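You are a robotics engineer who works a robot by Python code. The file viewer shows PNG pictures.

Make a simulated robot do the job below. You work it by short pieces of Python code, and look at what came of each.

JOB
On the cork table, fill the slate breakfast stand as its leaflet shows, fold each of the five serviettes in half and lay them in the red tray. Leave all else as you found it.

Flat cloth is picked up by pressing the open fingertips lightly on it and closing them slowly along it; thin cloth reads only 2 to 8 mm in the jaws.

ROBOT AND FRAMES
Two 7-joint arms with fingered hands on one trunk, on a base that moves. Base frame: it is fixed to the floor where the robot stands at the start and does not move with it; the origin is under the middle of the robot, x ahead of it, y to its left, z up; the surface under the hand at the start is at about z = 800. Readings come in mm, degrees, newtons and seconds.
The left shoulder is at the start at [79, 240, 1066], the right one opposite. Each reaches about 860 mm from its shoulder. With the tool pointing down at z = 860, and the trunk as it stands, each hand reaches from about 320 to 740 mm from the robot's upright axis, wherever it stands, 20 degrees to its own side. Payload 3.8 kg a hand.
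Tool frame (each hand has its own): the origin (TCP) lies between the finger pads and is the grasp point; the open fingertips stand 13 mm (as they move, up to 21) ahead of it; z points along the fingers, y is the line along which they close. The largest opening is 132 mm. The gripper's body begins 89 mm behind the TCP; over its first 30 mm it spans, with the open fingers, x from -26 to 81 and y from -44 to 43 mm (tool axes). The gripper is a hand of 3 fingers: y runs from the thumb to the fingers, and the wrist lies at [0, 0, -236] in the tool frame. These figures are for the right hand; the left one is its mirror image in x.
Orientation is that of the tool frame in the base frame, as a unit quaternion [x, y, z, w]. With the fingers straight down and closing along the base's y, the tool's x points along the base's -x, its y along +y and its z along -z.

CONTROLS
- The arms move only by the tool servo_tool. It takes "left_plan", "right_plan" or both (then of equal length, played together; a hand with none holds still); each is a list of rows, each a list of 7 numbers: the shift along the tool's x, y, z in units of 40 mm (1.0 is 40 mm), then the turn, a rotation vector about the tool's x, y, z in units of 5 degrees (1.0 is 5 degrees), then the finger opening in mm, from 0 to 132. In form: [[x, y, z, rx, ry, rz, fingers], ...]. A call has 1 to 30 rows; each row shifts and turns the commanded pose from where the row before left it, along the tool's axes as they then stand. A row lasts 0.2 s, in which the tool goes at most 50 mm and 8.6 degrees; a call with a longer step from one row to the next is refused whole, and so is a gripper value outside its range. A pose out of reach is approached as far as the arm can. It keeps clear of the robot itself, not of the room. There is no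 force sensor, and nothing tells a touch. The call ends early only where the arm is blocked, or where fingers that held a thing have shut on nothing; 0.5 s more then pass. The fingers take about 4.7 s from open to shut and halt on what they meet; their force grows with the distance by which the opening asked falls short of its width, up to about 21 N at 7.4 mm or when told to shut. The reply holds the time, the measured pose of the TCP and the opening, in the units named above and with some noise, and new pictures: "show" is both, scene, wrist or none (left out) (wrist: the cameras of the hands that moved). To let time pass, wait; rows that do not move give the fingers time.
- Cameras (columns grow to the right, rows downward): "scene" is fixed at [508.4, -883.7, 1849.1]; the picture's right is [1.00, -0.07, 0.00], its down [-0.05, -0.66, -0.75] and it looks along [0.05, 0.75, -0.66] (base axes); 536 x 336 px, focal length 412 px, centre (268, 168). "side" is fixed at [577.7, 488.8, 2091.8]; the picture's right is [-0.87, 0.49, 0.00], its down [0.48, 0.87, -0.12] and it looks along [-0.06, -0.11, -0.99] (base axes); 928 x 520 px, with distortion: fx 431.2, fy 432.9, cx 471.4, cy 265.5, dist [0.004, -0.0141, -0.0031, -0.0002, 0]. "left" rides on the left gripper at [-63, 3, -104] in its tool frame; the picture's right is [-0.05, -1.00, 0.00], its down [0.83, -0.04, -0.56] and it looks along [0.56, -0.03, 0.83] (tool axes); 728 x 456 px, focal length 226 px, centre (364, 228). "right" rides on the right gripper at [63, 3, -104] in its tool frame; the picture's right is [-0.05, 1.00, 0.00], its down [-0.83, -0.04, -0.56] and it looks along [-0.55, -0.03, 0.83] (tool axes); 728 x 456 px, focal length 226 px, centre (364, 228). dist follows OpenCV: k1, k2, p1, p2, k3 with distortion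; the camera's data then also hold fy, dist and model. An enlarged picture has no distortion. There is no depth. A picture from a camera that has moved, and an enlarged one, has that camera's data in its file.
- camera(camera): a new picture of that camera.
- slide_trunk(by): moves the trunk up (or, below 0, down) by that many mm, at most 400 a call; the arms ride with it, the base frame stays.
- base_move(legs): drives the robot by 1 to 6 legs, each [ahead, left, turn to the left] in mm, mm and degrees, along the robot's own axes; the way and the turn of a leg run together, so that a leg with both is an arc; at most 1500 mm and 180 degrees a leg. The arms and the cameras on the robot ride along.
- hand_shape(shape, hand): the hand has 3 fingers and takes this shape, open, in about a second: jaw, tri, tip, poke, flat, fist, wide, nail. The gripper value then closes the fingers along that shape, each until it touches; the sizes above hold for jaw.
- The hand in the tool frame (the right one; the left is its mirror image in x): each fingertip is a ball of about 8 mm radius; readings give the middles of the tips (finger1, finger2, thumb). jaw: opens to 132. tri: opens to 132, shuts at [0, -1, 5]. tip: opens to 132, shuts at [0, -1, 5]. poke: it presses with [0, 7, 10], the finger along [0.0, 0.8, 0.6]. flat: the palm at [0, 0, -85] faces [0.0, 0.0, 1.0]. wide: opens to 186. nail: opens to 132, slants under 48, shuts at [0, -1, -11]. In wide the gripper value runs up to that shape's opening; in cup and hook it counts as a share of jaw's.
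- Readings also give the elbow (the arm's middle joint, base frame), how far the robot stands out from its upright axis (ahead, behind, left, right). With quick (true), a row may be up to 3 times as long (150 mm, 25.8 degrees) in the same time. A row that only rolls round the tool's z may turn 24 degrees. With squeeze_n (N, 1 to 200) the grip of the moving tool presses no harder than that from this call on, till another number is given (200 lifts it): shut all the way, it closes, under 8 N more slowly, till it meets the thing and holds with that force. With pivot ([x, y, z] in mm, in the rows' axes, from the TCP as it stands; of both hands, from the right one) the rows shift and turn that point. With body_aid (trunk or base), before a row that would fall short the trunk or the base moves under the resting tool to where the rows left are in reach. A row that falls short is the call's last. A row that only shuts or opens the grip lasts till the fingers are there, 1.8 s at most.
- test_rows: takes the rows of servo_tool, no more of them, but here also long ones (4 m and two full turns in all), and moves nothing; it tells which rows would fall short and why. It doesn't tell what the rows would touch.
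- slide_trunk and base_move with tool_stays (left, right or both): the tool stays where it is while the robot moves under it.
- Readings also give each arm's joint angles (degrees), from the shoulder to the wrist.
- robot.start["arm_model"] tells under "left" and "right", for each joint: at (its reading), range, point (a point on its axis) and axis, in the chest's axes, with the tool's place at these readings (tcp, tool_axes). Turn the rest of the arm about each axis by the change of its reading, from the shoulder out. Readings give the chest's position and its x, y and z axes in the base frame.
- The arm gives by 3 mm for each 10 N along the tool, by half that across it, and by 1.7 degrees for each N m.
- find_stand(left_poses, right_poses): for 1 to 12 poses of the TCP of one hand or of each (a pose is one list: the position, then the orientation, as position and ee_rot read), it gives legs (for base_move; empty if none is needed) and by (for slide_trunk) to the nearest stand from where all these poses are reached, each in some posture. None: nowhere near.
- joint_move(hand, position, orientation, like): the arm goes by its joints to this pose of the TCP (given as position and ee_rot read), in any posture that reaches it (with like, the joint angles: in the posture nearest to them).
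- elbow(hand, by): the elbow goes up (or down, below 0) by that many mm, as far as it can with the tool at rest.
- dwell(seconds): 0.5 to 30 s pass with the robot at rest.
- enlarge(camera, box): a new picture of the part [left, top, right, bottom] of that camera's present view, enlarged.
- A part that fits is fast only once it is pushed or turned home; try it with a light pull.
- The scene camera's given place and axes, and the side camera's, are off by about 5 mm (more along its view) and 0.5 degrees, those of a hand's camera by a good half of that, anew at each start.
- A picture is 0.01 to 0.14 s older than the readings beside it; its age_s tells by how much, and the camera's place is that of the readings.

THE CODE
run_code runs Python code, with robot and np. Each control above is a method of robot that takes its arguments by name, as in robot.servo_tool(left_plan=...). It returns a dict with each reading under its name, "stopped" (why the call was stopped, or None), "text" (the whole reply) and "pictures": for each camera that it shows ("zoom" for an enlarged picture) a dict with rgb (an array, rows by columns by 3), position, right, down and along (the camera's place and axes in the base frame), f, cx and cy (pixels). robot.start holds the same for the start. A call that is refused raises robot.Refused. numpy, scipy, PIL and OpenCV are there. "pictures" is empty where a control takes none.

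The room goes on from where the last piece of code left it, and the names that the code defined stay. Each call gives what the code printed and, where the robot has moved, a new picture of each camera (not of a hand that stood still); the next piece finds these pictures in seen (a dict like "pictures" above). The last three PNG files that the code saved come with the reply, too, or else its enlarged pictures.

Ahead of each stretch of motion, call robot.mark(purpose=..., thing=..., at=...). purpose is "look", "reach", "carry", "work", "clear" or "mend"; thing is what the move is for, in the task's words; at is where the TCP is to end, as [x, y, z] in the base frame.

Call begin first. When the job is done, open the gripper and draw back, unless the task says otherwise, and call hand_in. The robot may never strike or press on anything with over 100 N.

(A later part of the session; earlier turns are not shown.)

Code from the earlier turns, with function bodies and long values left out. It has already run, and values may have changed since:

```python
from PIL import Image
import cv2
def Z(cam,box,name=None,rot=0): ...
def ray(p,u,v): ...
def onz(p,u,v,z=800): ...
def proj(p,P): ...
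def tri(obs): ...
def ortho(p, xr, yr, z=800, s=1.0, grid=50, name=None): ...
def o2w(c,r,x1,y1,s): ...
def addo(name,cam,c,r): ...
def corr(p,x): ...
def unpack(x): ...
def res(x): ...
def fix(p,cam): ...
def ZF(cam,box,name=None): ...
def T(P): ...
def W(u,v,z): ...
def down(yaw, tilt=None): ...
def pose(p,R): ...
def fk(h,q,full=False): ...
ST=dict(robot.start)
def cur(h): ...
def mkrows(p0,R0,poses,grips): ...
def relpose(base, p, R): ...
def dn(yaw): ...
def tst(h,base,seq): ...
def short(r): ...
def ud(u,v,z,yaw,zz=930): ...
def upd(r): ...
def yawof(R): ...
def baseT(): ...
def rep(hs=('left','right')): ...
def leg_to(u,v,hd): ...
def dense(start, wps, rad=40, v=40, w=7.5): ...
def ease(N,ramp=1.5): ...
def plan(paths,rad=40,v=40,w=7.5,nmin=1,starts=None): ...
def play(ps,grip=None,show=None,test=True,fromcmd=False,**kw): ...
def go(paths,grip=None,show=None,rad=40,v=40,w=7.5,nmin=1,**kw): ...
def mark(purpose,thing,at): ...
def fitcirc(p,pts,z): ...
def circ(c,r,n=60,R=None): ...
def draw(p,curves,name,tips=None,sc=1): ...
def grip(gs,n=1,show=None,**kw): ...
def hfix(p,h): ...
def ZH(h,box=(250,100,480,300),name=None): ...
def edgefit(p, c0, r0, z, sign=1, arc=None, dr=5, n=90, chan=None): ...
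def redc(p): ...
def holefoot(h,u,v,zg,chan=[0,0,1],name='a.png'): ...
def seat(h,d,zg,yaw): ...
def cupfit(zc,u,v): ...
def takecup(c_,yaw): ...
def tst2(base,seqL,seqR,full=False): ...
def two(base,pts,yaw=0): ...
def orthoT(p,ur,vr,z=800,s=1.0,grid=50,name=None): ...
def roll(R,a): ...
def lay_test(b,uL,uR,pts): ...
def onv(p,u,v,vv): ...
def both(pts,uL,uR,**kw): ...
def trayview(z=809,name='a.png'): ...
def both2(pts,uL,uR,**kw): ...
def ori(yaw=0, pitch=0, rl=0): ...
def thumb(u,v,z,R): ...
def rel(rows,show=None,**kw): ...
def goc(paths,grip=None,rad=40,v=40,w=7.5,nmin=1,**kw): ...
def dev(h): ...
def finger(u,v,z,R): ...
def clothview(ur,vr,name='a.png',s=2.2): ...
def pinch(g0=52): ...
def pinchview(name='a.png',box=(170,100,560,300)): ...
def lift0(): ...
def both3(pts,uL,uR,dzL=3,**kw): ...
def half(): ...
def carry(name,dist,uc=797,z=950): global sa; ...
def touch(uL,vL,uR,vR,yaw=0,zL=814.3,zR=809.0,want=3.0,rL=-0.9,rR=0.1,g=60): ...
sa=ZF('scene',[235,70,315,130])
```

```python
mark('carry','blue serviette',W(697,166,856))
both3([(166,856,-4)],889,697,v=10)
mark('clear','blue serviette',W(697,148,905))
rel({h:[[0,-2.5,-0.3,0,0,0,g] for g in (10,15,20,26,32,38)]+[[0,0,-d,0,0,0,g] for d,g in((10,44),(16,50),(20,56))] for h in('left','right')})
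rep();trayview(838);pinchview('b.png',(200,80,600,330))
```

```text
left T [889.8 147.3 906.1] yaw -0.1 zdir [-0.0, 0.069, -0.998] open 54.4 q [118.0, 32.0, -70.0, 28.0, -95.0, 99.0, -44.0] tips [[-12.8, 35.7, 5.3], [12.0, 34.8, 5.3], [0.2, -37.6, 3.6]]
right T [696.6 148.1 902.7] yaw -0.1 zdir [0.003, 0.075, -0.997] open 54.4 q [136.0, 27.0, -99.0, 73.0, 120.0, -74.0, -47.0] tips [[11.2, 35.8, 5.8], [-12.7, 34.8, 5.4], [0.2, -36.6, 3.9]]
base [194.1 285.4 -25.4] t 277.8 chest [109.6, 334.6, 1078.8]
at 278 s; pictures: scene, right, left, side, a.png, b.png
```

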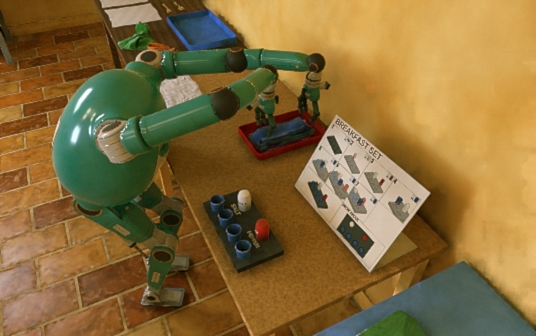

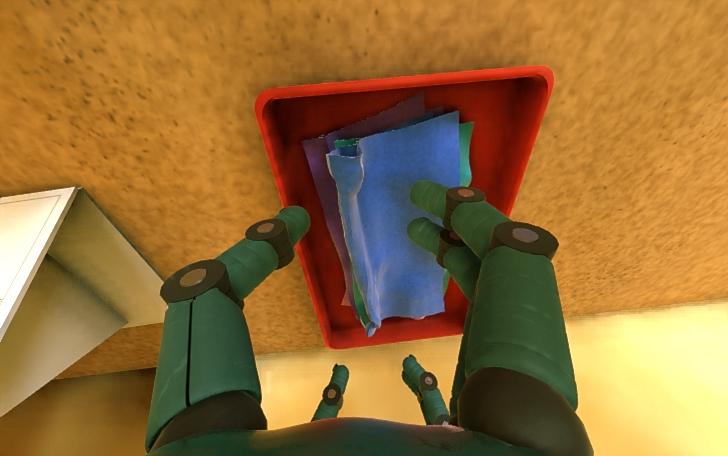

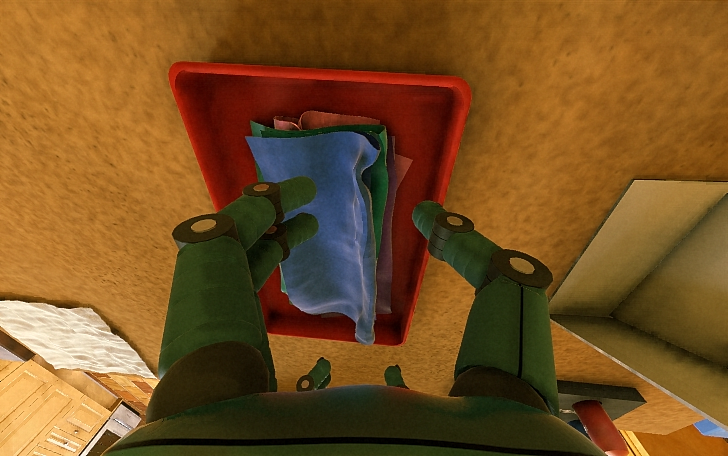

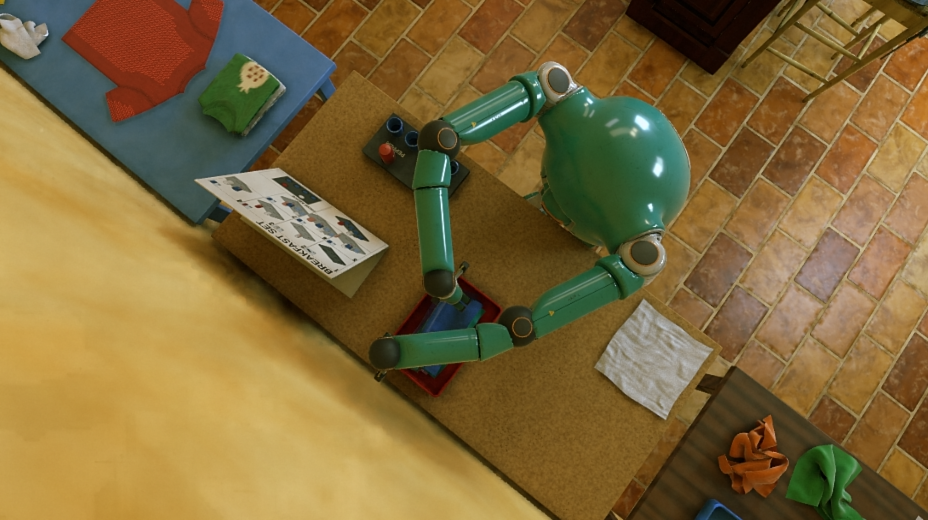

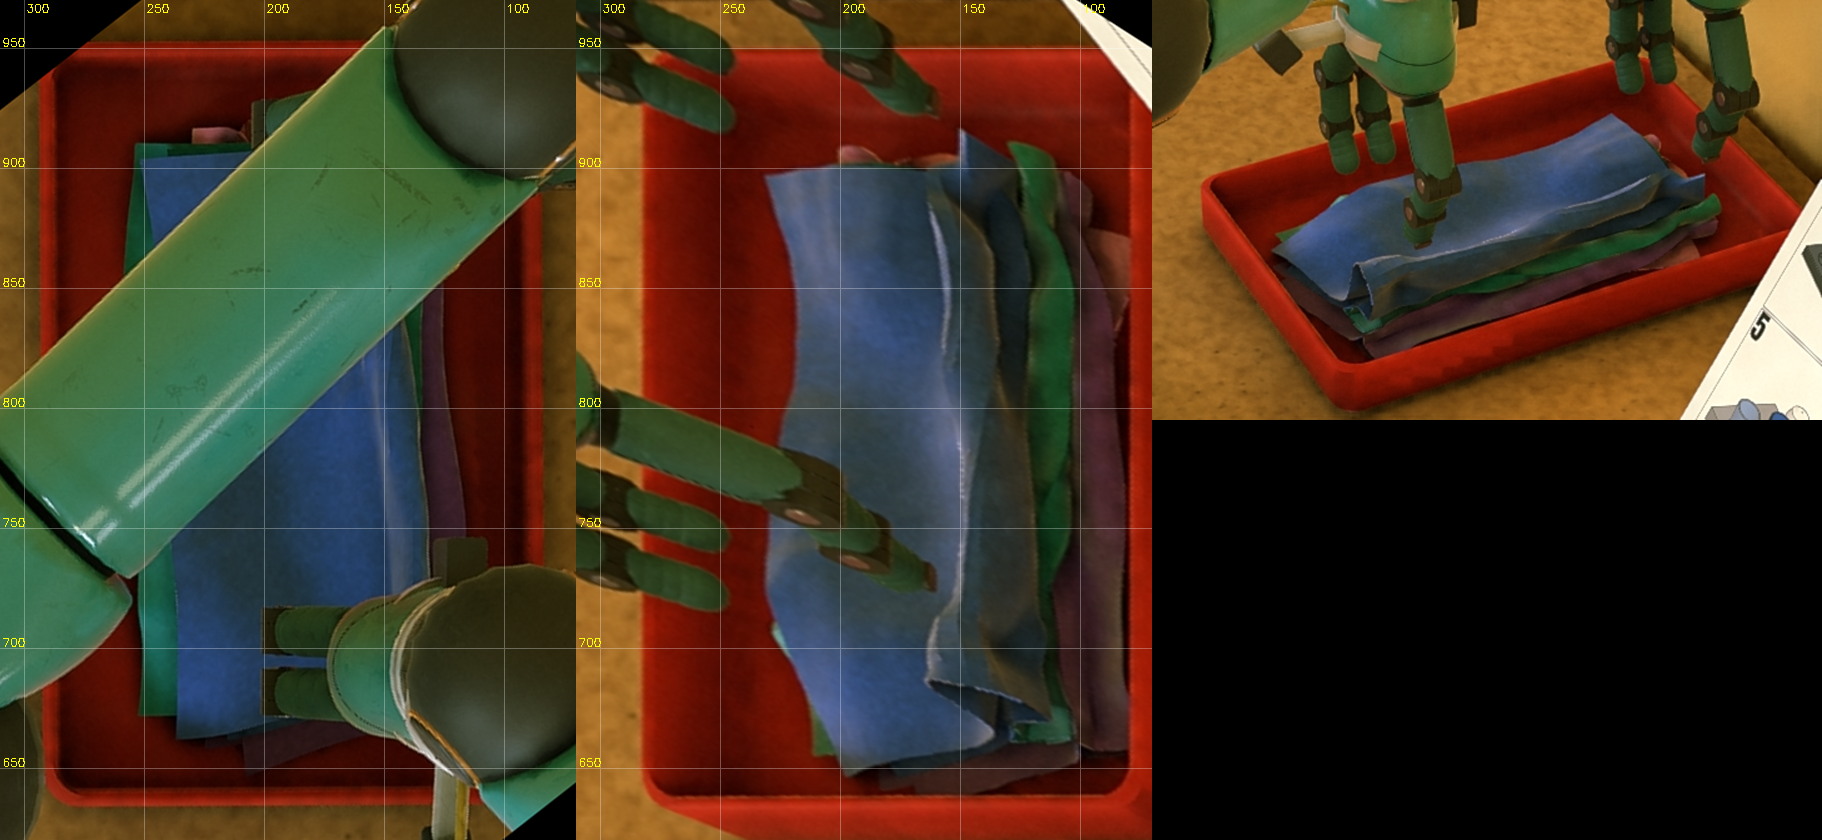

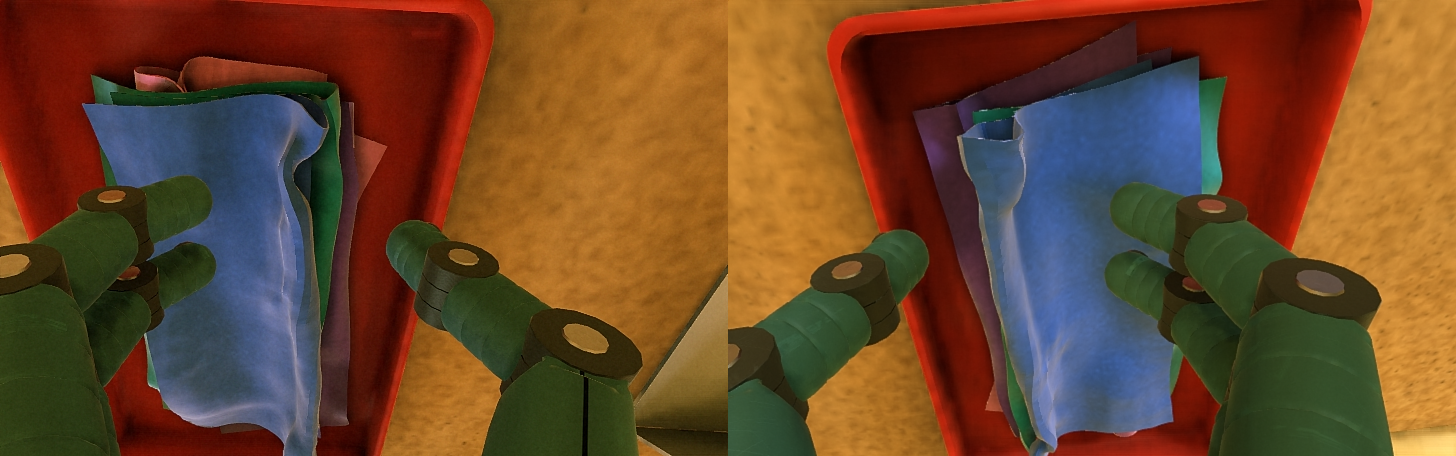

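```python
s1=ZF('scene',[244,116,292,148]);s2=ZF('scene',[276,106,324,138])
Image.fromarray(np.hstack([cv2.resize(np.ascontiguousarray(s['rgb']),None,fx=1.6,fy=1.6,interpolation=cv2.INTER_CUBIC) for s in(s1,s2)])).save('a.png');print(s1['rgb'].shape)
zr=ZH('right',(295,85,485,205));zl=ZH('left',(235,100,425,220))
Image.fromarray(np.hstack([zl['rgb'],zr['rgb']])).save('b.png');print(zr['rgb'].shape)
```

```text
(336, 536, 3)
(456, 728, 3)
at 278 s; pictures: a.png, b.png
```

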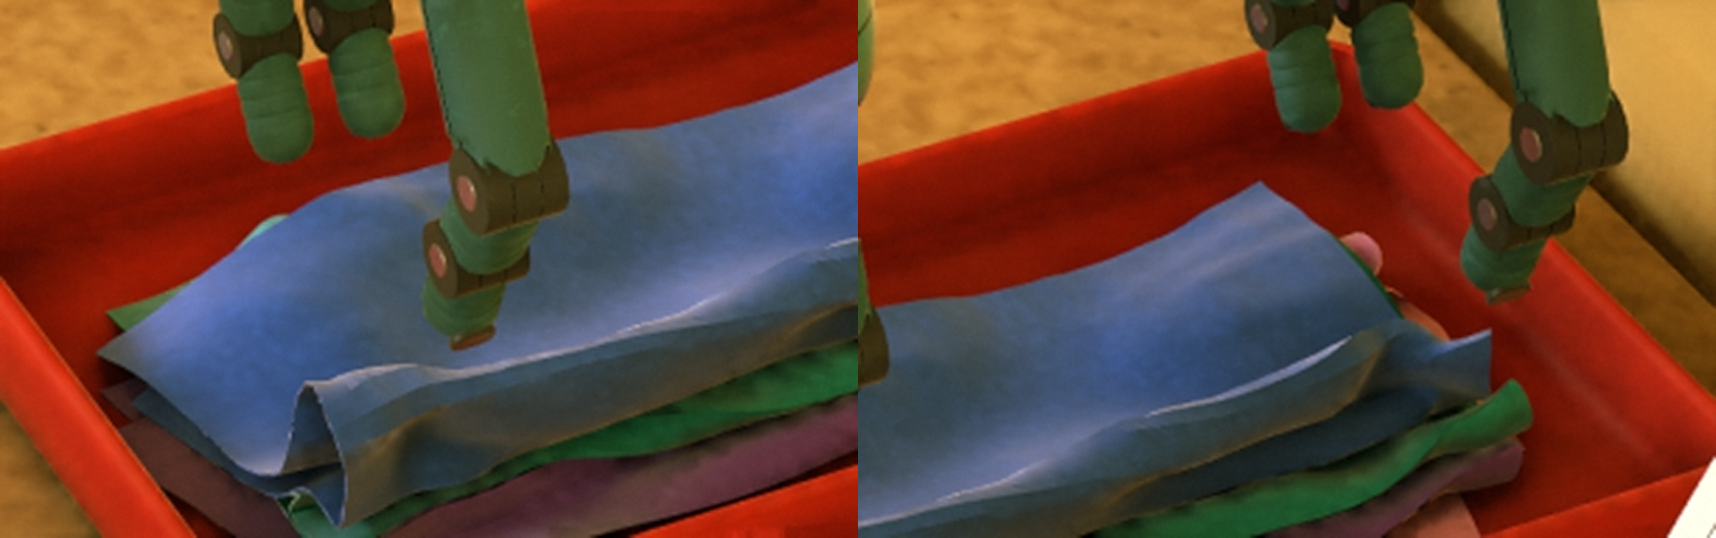

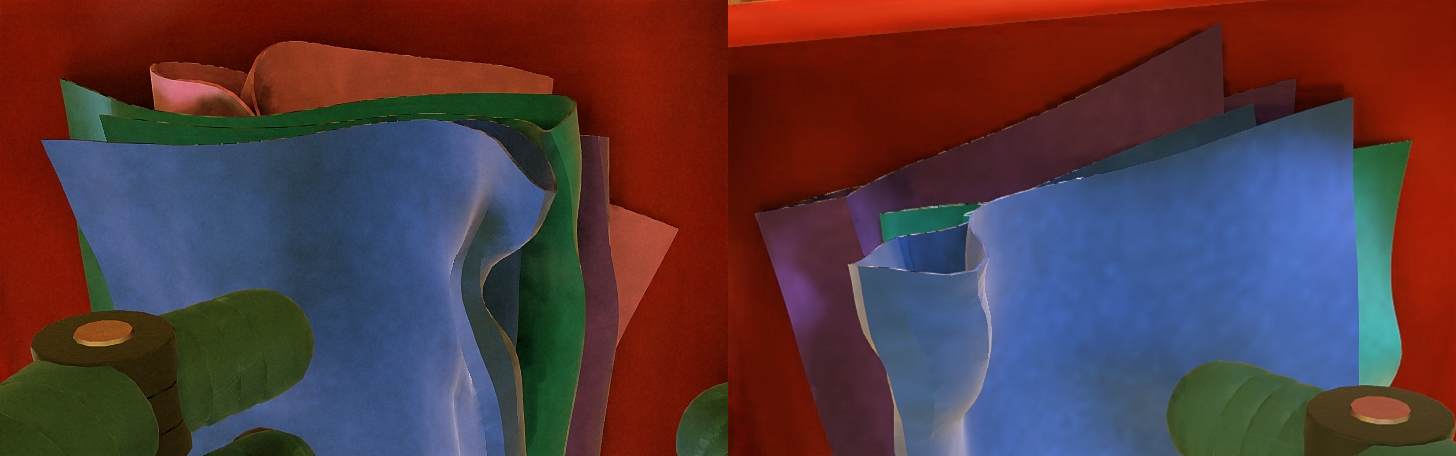

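```python
def tt(*o):
    X,e=tri(o);return np.round(T(X),1),e
k=1.6
print('top near',tt((s1,98/k,354/k),(zr,624,97)))
print('bot near',tt((s1,133/k,402/k),(zr,526,104)))
print('loop top',tt((s1,308/k,382/k),(zr,255,266)))
print('loop out',tt((s1,342/k,465/k),(zr,122,264)))
print('loop foot',tt((s1,282/k,472/k),(zr,245,208)))
print('top far',tt((s2,402/k,181/k),(zl,42,140)))
print('far fold',tt((s2,632/k,330/k),(zl,555,190)))
print('green far fold',tt((s2,655/k,378/k),(zl,575,105)))
```

```text
top near (array([662. , 237.8, 802.3]), [2.4, 2.4])
bot near (array([661.9, 216.3, 802.1]), [2.2, 2.2])
loop top (array([680.3, 153.5, 844.9]), [1.9, 1.9])
loop out (array([678.5, 128.7, 838.9]), [0.7, 0.7])
loop foot (array([674.2, 153.5, 820.6]), [0.9, 0.9])
top far (array([907.5, 249.8, 821.7]), [1.4, 1.4])
far fold (array([909.8, 140.5, 844. ]), [0.5, 0.5])
green far fold (array([919.9, 139.4, 826.2]), [1.9, 1.9])
at 278 s; pictures: none, as the robot has not moved
```

```python
mark('work','blue serviette',W(695,132,841))
pts=[(172,885,-2,14),(184,866,-1,10),(183,843,-0.5,9),(160,841,-0.5,9),(132,840,-0.5,9),(130,860,-0.5,10),(136,900,-1,18)]
go({'left':[(W(889,v,z+5),roll(dn(0),a),s) for v,z,a,s in pts],'right':[(W(695,v,z),roll(dn(0),a),s) for v,z,a,s in pts]},grip={h:[46,38,30,22,14] for h in('left','right')},rad=8)
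rep();trayview(828);pinchview('b.png',(200,80,600,330))
```

```text
left T [888.8 136.2 904.5] yaw -0.0 zdir [0.001, 0.016, -1.0] open 13.6 q [117.0, 33.0, -69.0, 31.0, -94.0, 97.0, -42.0] tips [[-11.8, 15.0, 5.0], [12.1, 15.8, 5.5], [0.1, -16.2, 4.5]]
right T [695.4 135.8 900.2] yaw 0.1 zdir [-0.001, 0.016, -1.0] open 14.6 q [137.0, 26.0, -101.0, 73.0, 119.0, -75.0, -47.0] tips [[12.7, 15.4, 4.6], [-12.6, 15.1, 5.0], [0.3, -16.4, 4.0]]
base [194.1 285.4 -25.4] t 281.8 chest [110.1, 334.9, 1077.0]
at 282 s; pictures: scene, right, left, side, a.png, b.png
```

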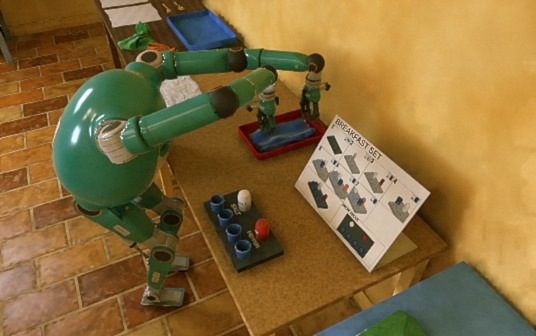

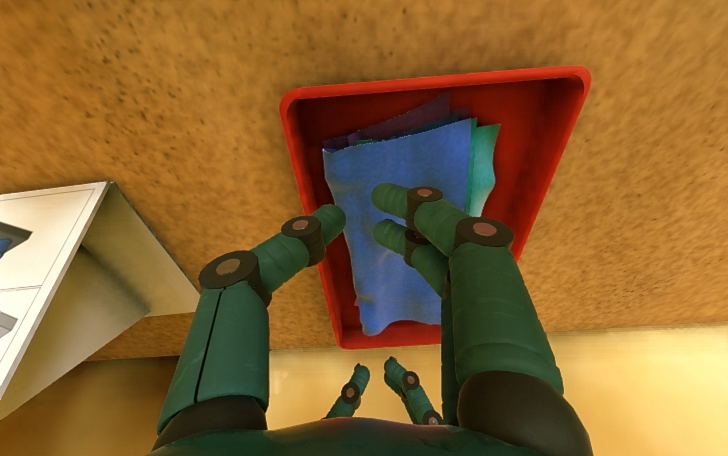

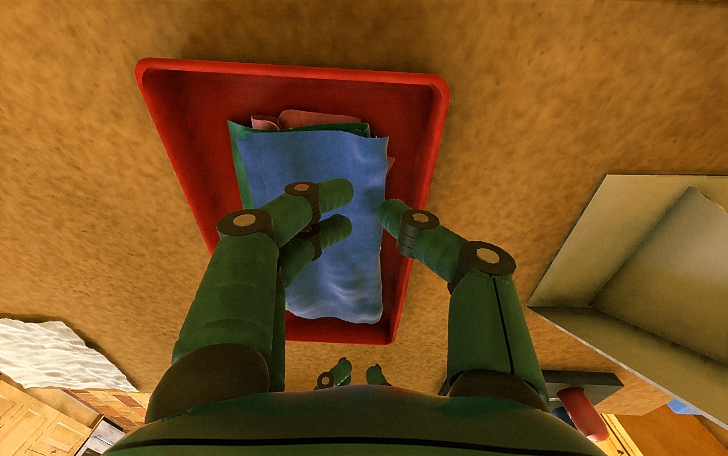

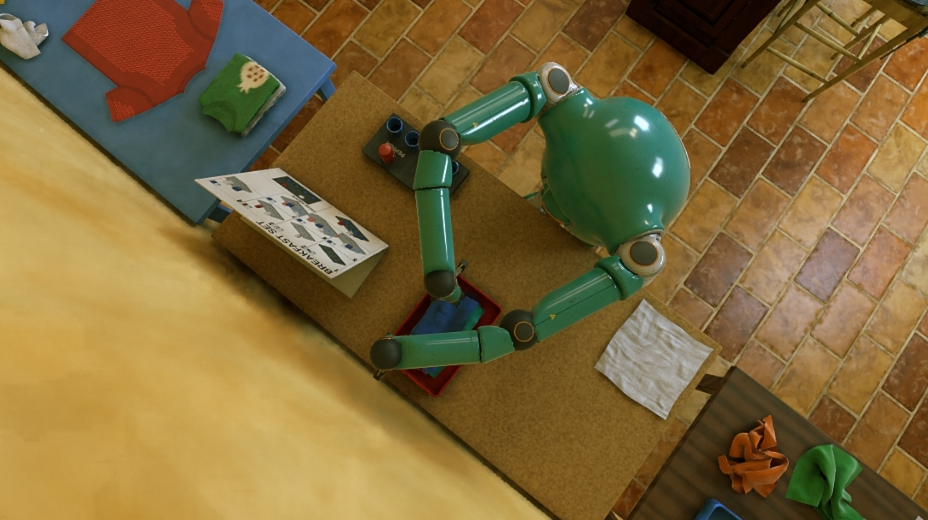

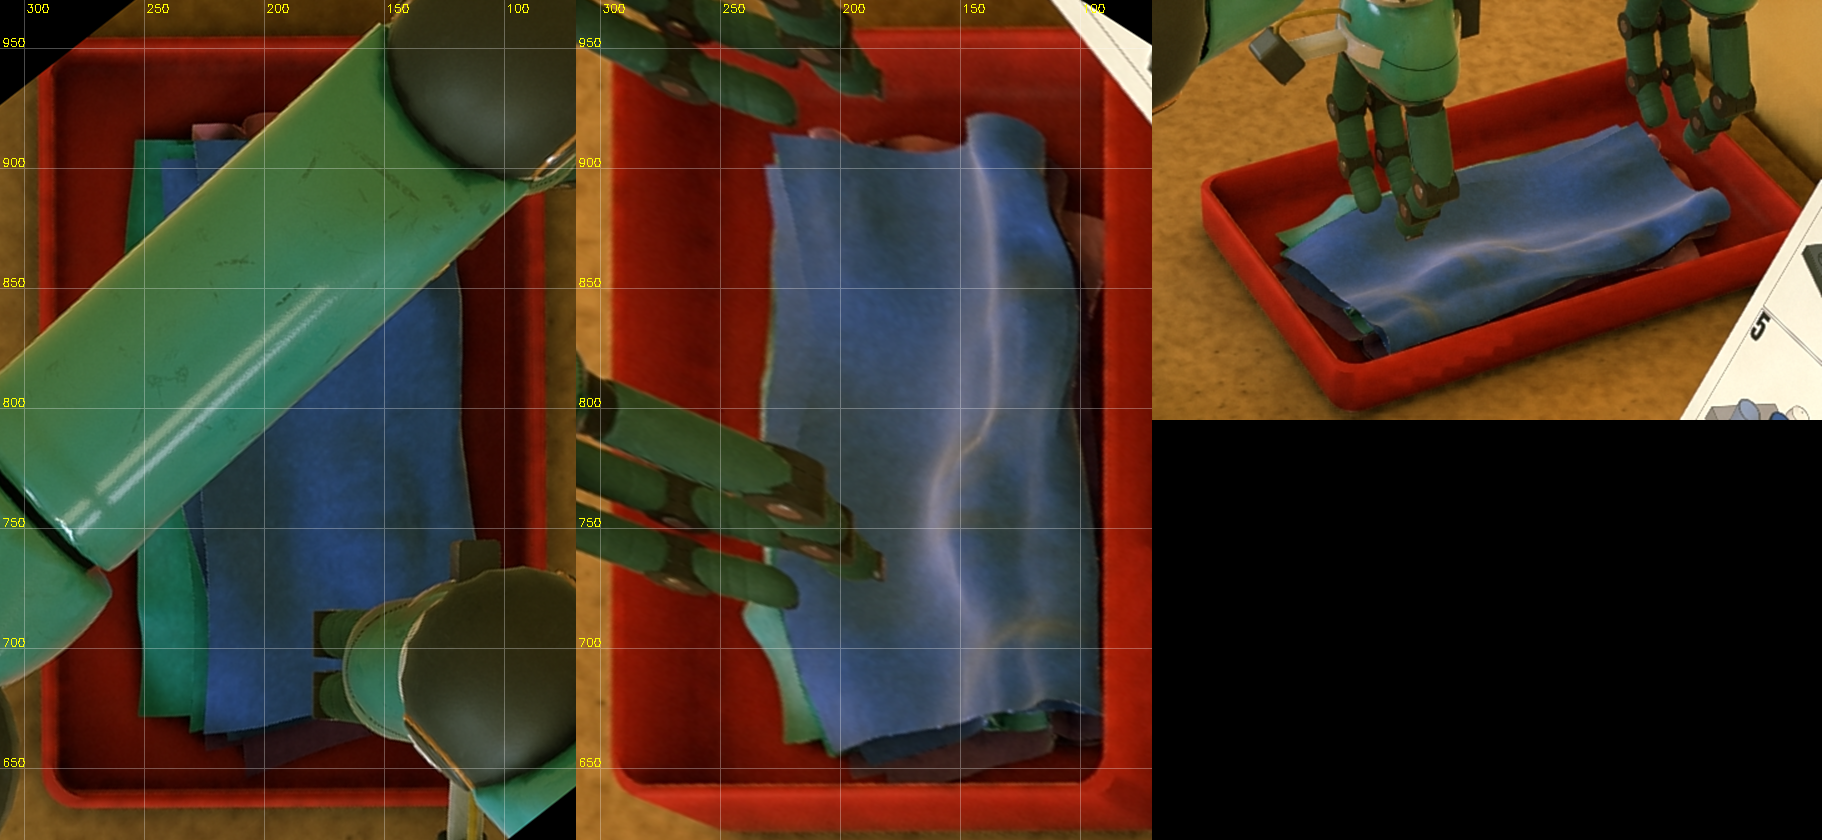

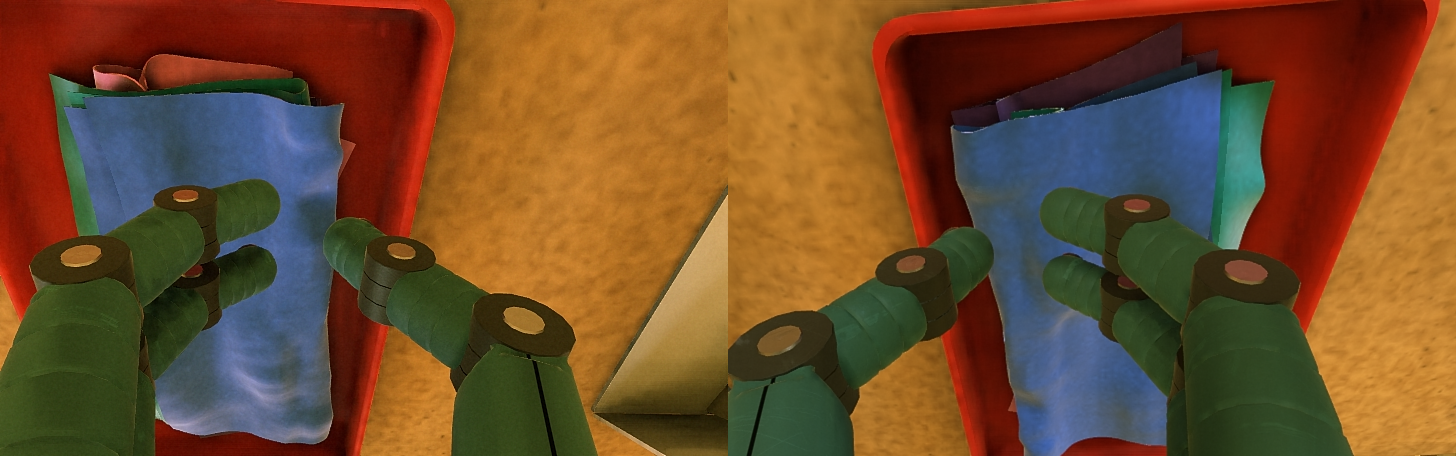

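```python
b=(-90,734,-25)
t=tst2(b,[(W(578,740,860),dn(0)),(W(578,740,810),dn(0)),(W(578,740,950),roll(dn(0),-8))],[(W(385,740,860),dn(0)),(W(385,740,805),dn(0)),(W(385,740,950),roll(dn(0),-8))])
print(t)
assert 'every row' in t
mark('reach','white serviette',W(385,740,809))
r=upd(robot.base_move(legs=[leg_to(*b)]));print(r['stopped']);rep()
trayview(825,'a.png')
clothview((330,630),(575,885),'b.png');
```

```text
every row is in reach
None
left T [603.2 589.3 904.9] yaw 0.7 zdir [0.001, 0.016, -1.0] open 13.6 q [117.0, 33.0, -69.0, 31.0, -94.0, 97.0, -42.0] tips [[-11.8, 15.0, 5.0], [12.1, 15.8, 5.5], [0.1, -16.2, 4.5]]
right T [410.  586.6 900.6] yaw 0.7 zdir [0.001, 0.016, -1.0] open 14.6 q [137.0, 26.0, -101.0, 73.0, 119.0, -75.0, -47.0] tips [[12.7, 15.4, 4.6], [-12.6, 15.1, 5.0], [0.3, -16.4, 4.0]]
base [-93.2 731.1 -24.6] t 285.2 chest [-325.4, 636.4, 1077.4]
at 285 s; pictures: scene, right, left, side, a.png, b.png
```

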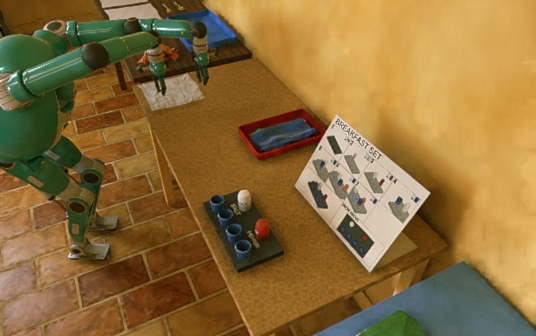

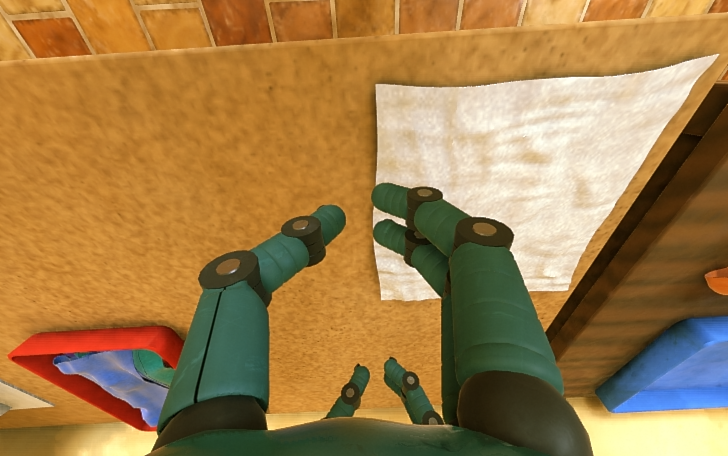

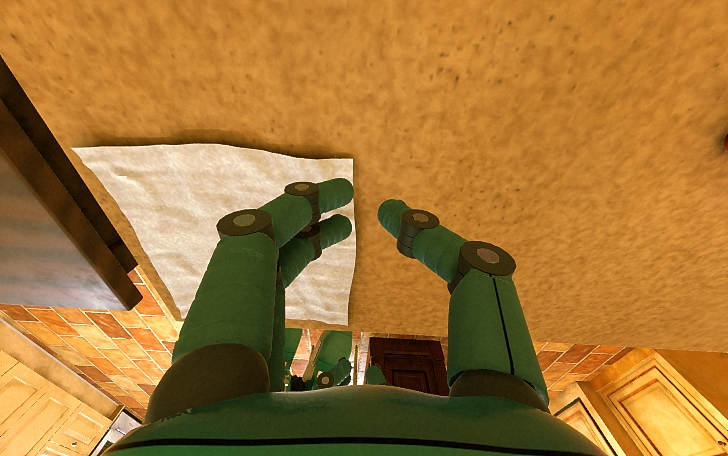

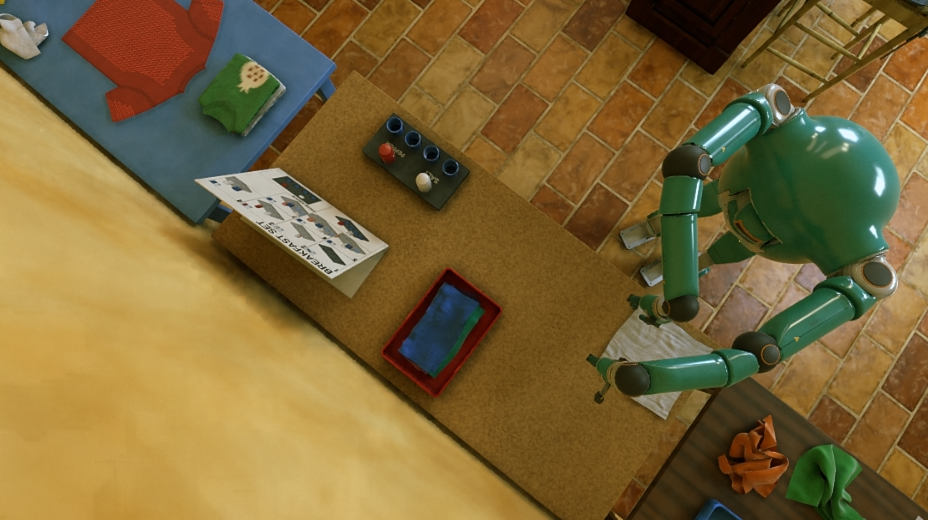

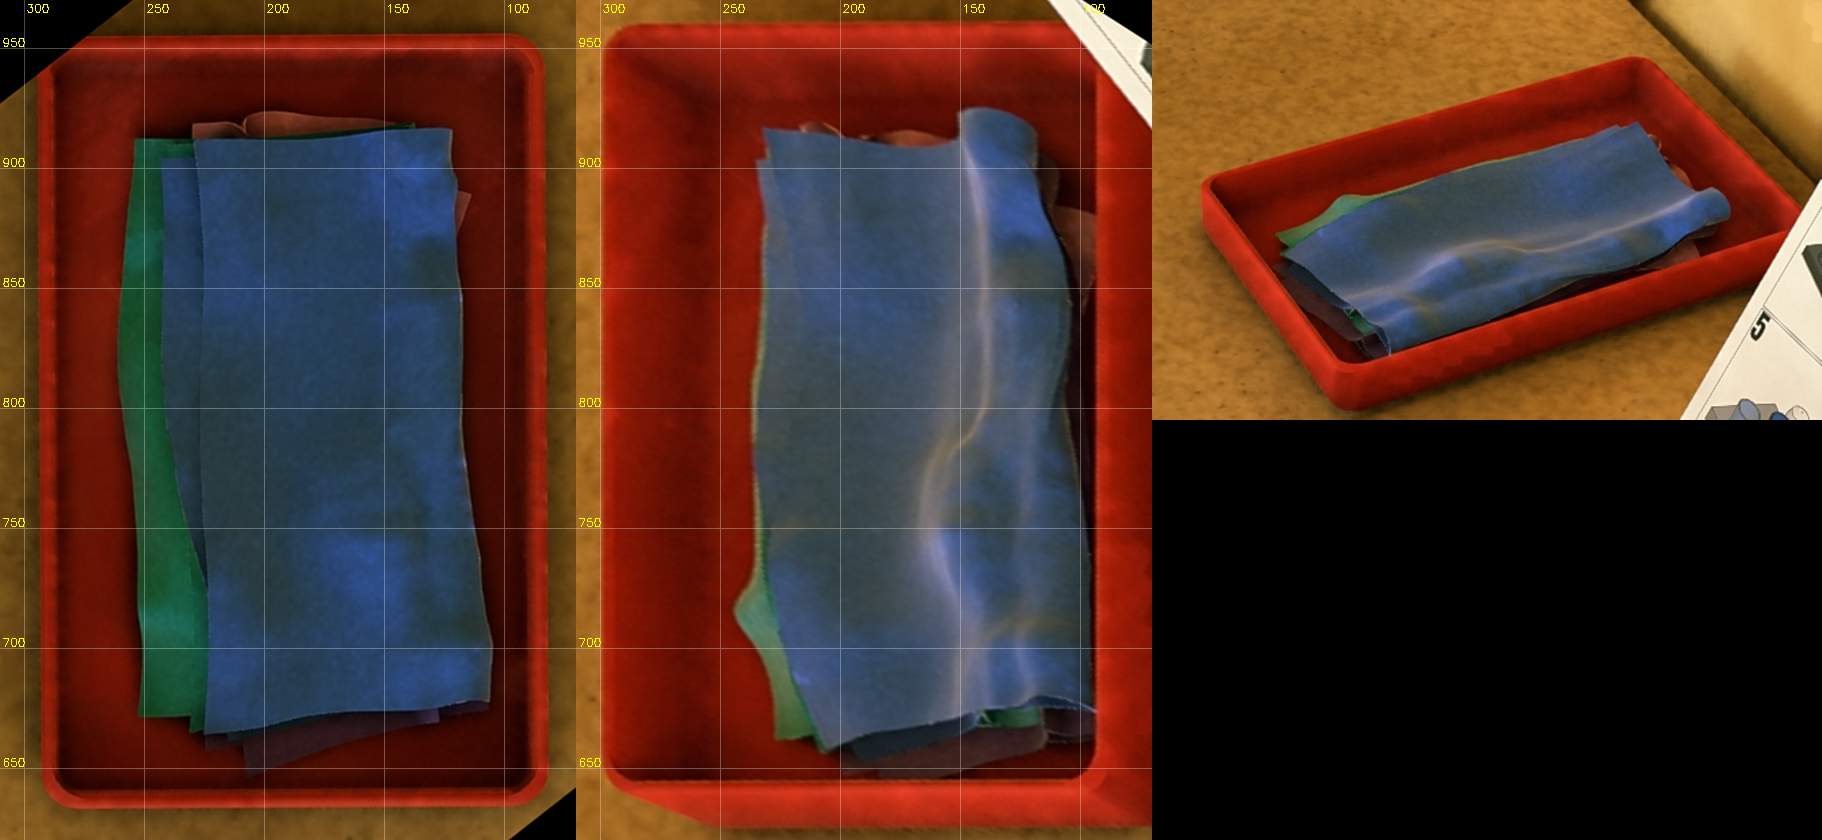

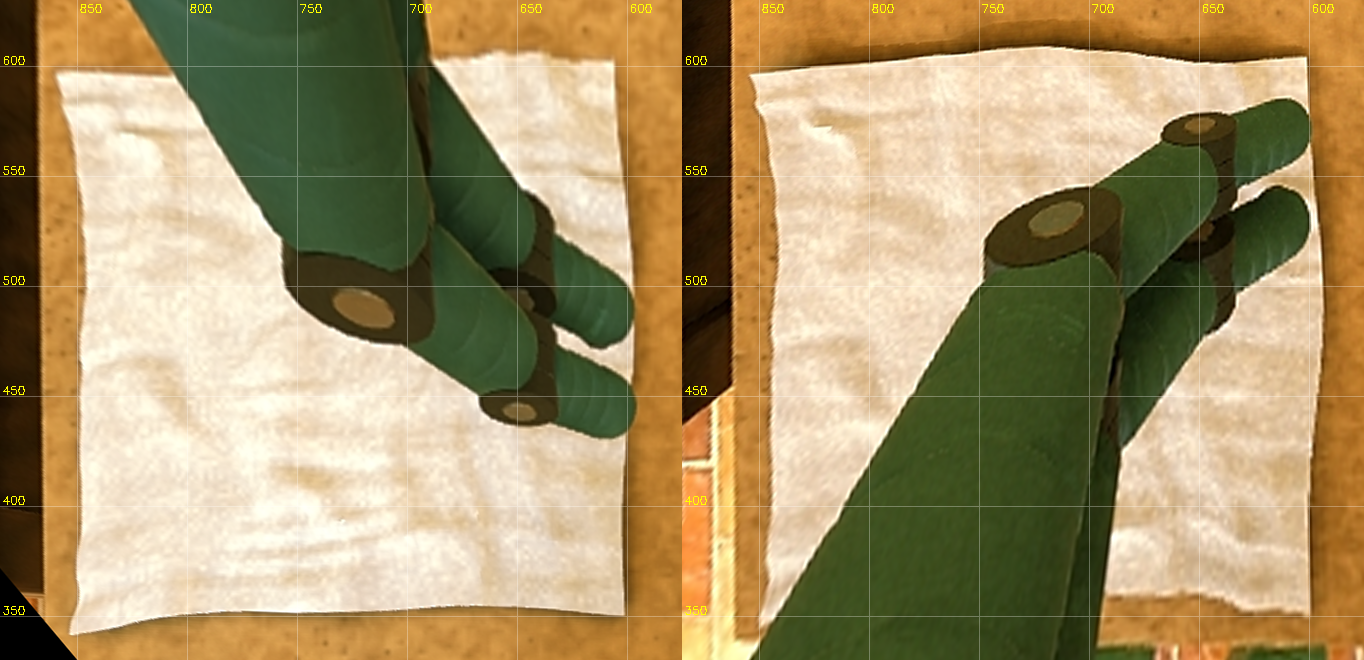

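```python
mark('reach','white serviette',W(384,739,808))
touch(578,739,384,739,yaw=0,zL=813.8,zR=807.2,want=3.4,rL=-0.65,rR=-0.4,g=56)
rep()
mark('work','white serviette',W(384,739,808))
gs=[52,48,44,40,36,32]
rel({h:[[0,0,0,-0.03,0,0,g] for g in gs] for h in('left','right')},squeeze_n=20);rep();print(dev('left'),dev('right'))
pinchview('a.png');clothview((330,630),(575,885),'b.png');
```

```text
press {'left': np.float64(3.300000000000068), 'right': np.float64(3.2999999999999545)} [np.float64(817.1), np.float64(810.5)]
left T [578.7 739.4 817.1] yaw 0.2 zdir [0.006, 0.009, -1.0] open 55.4 q [97.0, 64.0, -66.0, 76.0, -92.0, 88.0, -31.0] tips [[-11.8, 36.3, 5.5], [12.3, 35.7, 4.6], [0.1, -36.6, 4.6]]
right T [384.1 739.  810.5] yaw 0.2 zdir [0.004, 0.009, -1.0] open 56.0 q [134.0, 3.0, -102.0, 63.0, 116.0, -68.0, -34.0] tips [[12.8, 35.5, 5.0], [-12.1, 35.8, 4.8], [0.4, -36.4, 4.1]]
base [-93.4 731.4 -24.6] t 287.5 chest [-326.2, 636.2, 1077.6]
left T [578.7 739.2 815.5] yaw 0.2 zdir [0.006, 0.009, -1.0] open 21.4 q [97.0, 64.0, -66.0, 76.0, -92.0, 88.0, -31.0] tips [[-12.4, 16.0, 2.9], [11.7, 15.3, 3.1], [-0.1, -14.4, 1.7]]
right T [383.6 740.1 808.7] yaw 0.2 zdir [0.002, 0.01, -1.0] open 22.6 q [134.0, 3.0, -102.0, 63.0, 116.0, -68.0, -34.0] tips [[12.3, 15.4, 3.2], [-12.6, 18.5, 4.6], [0.5, -13.6, 1.5]]
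base [-93.4 731.3 -24.6] t 290.4 chest [-325.7, 636.5, 1077.4]
[0.7 0.2 1.7] [-0.4  1.1  1.5]
at 291 s; pictures: scene, right, left, side, a.png, b.png
```

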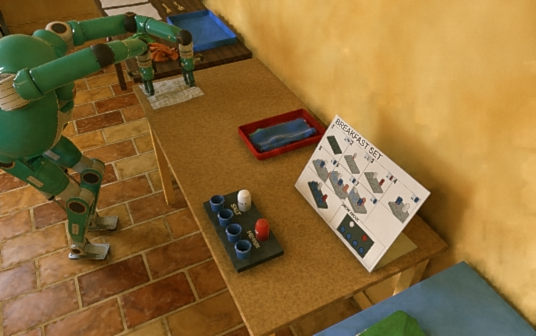

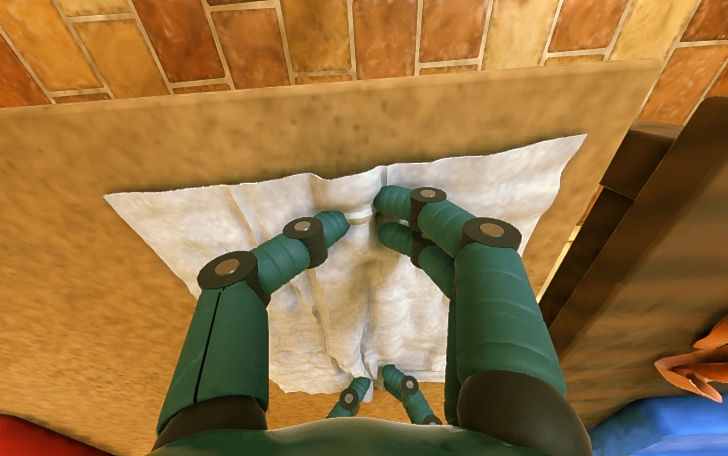

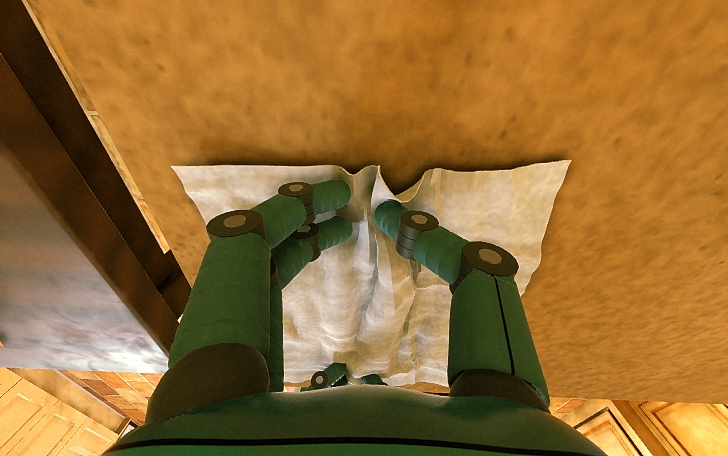

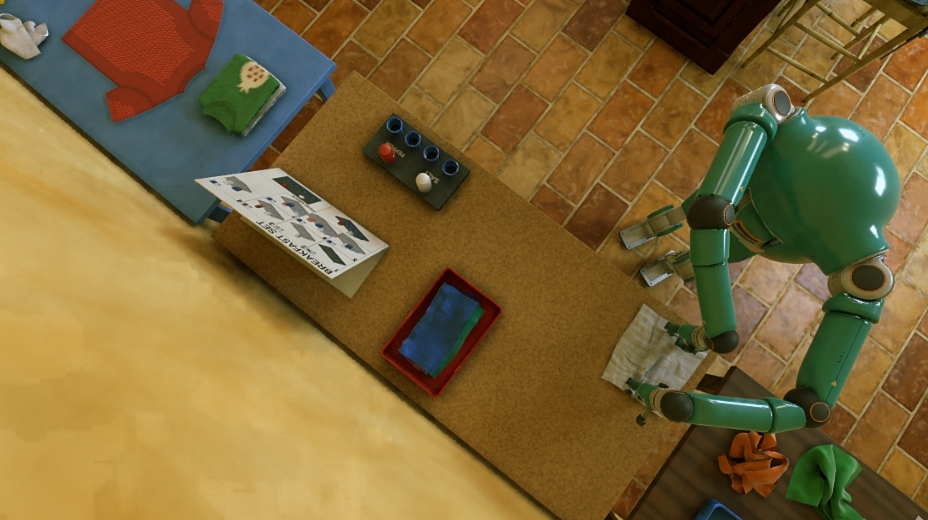

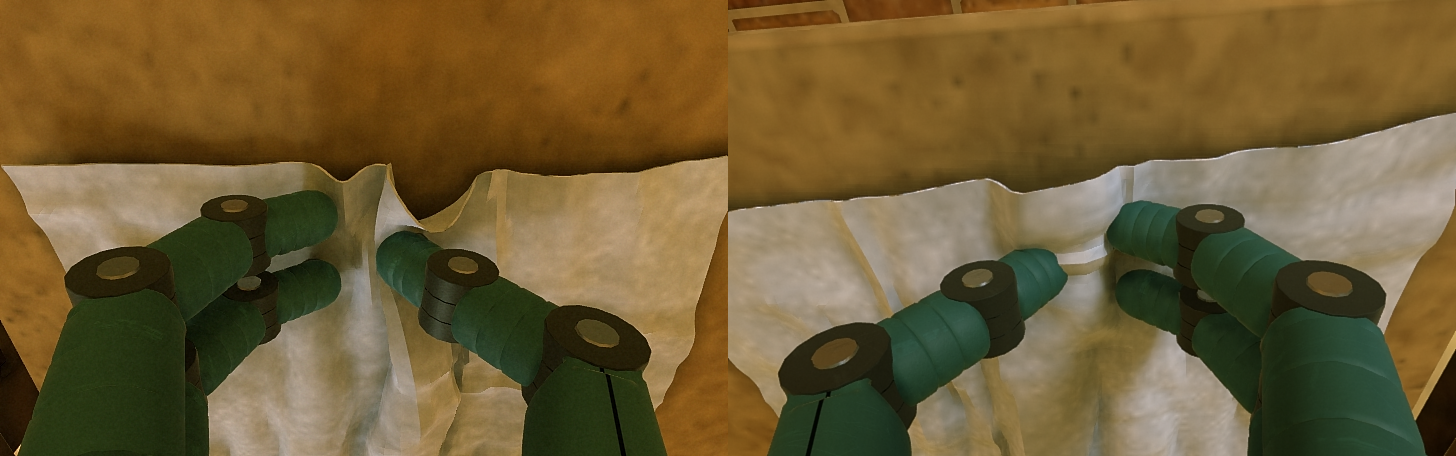

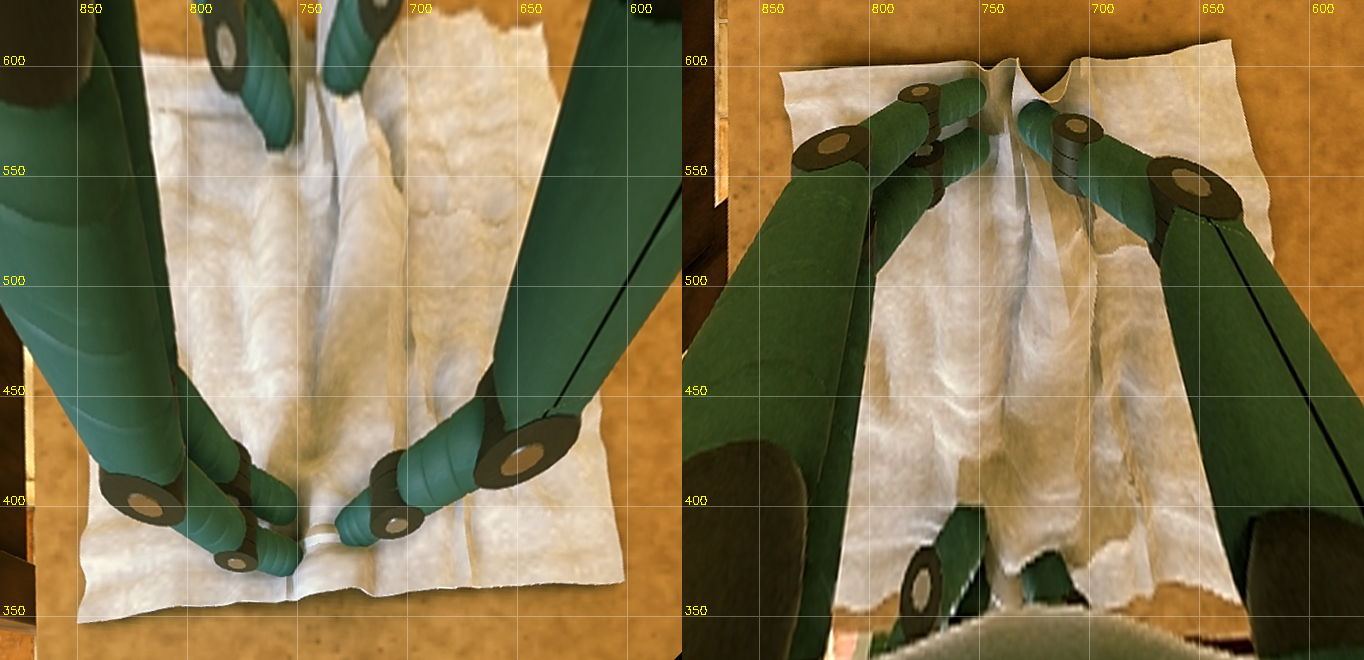

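```python
pinchview('a.png',(290,140,450,260))
s1=ZF('scene',[136,70,206,114]);Image.fromarray(cv2.resize(np.ascontiguousarray(s1['rgb']),None,fx=2,fy=2,interpolation=cv2.INTER_CUBIC)).save('b.png')
a=ZH('left',(300,340,420,415));b=ZH('right',(310,345,430,420))
Image.fromarray(np.hstack([a['rgb'],b['rgb']])).save('c.png')
```

```text
at 291 s; pictures: a.png, b.png, c.png
```

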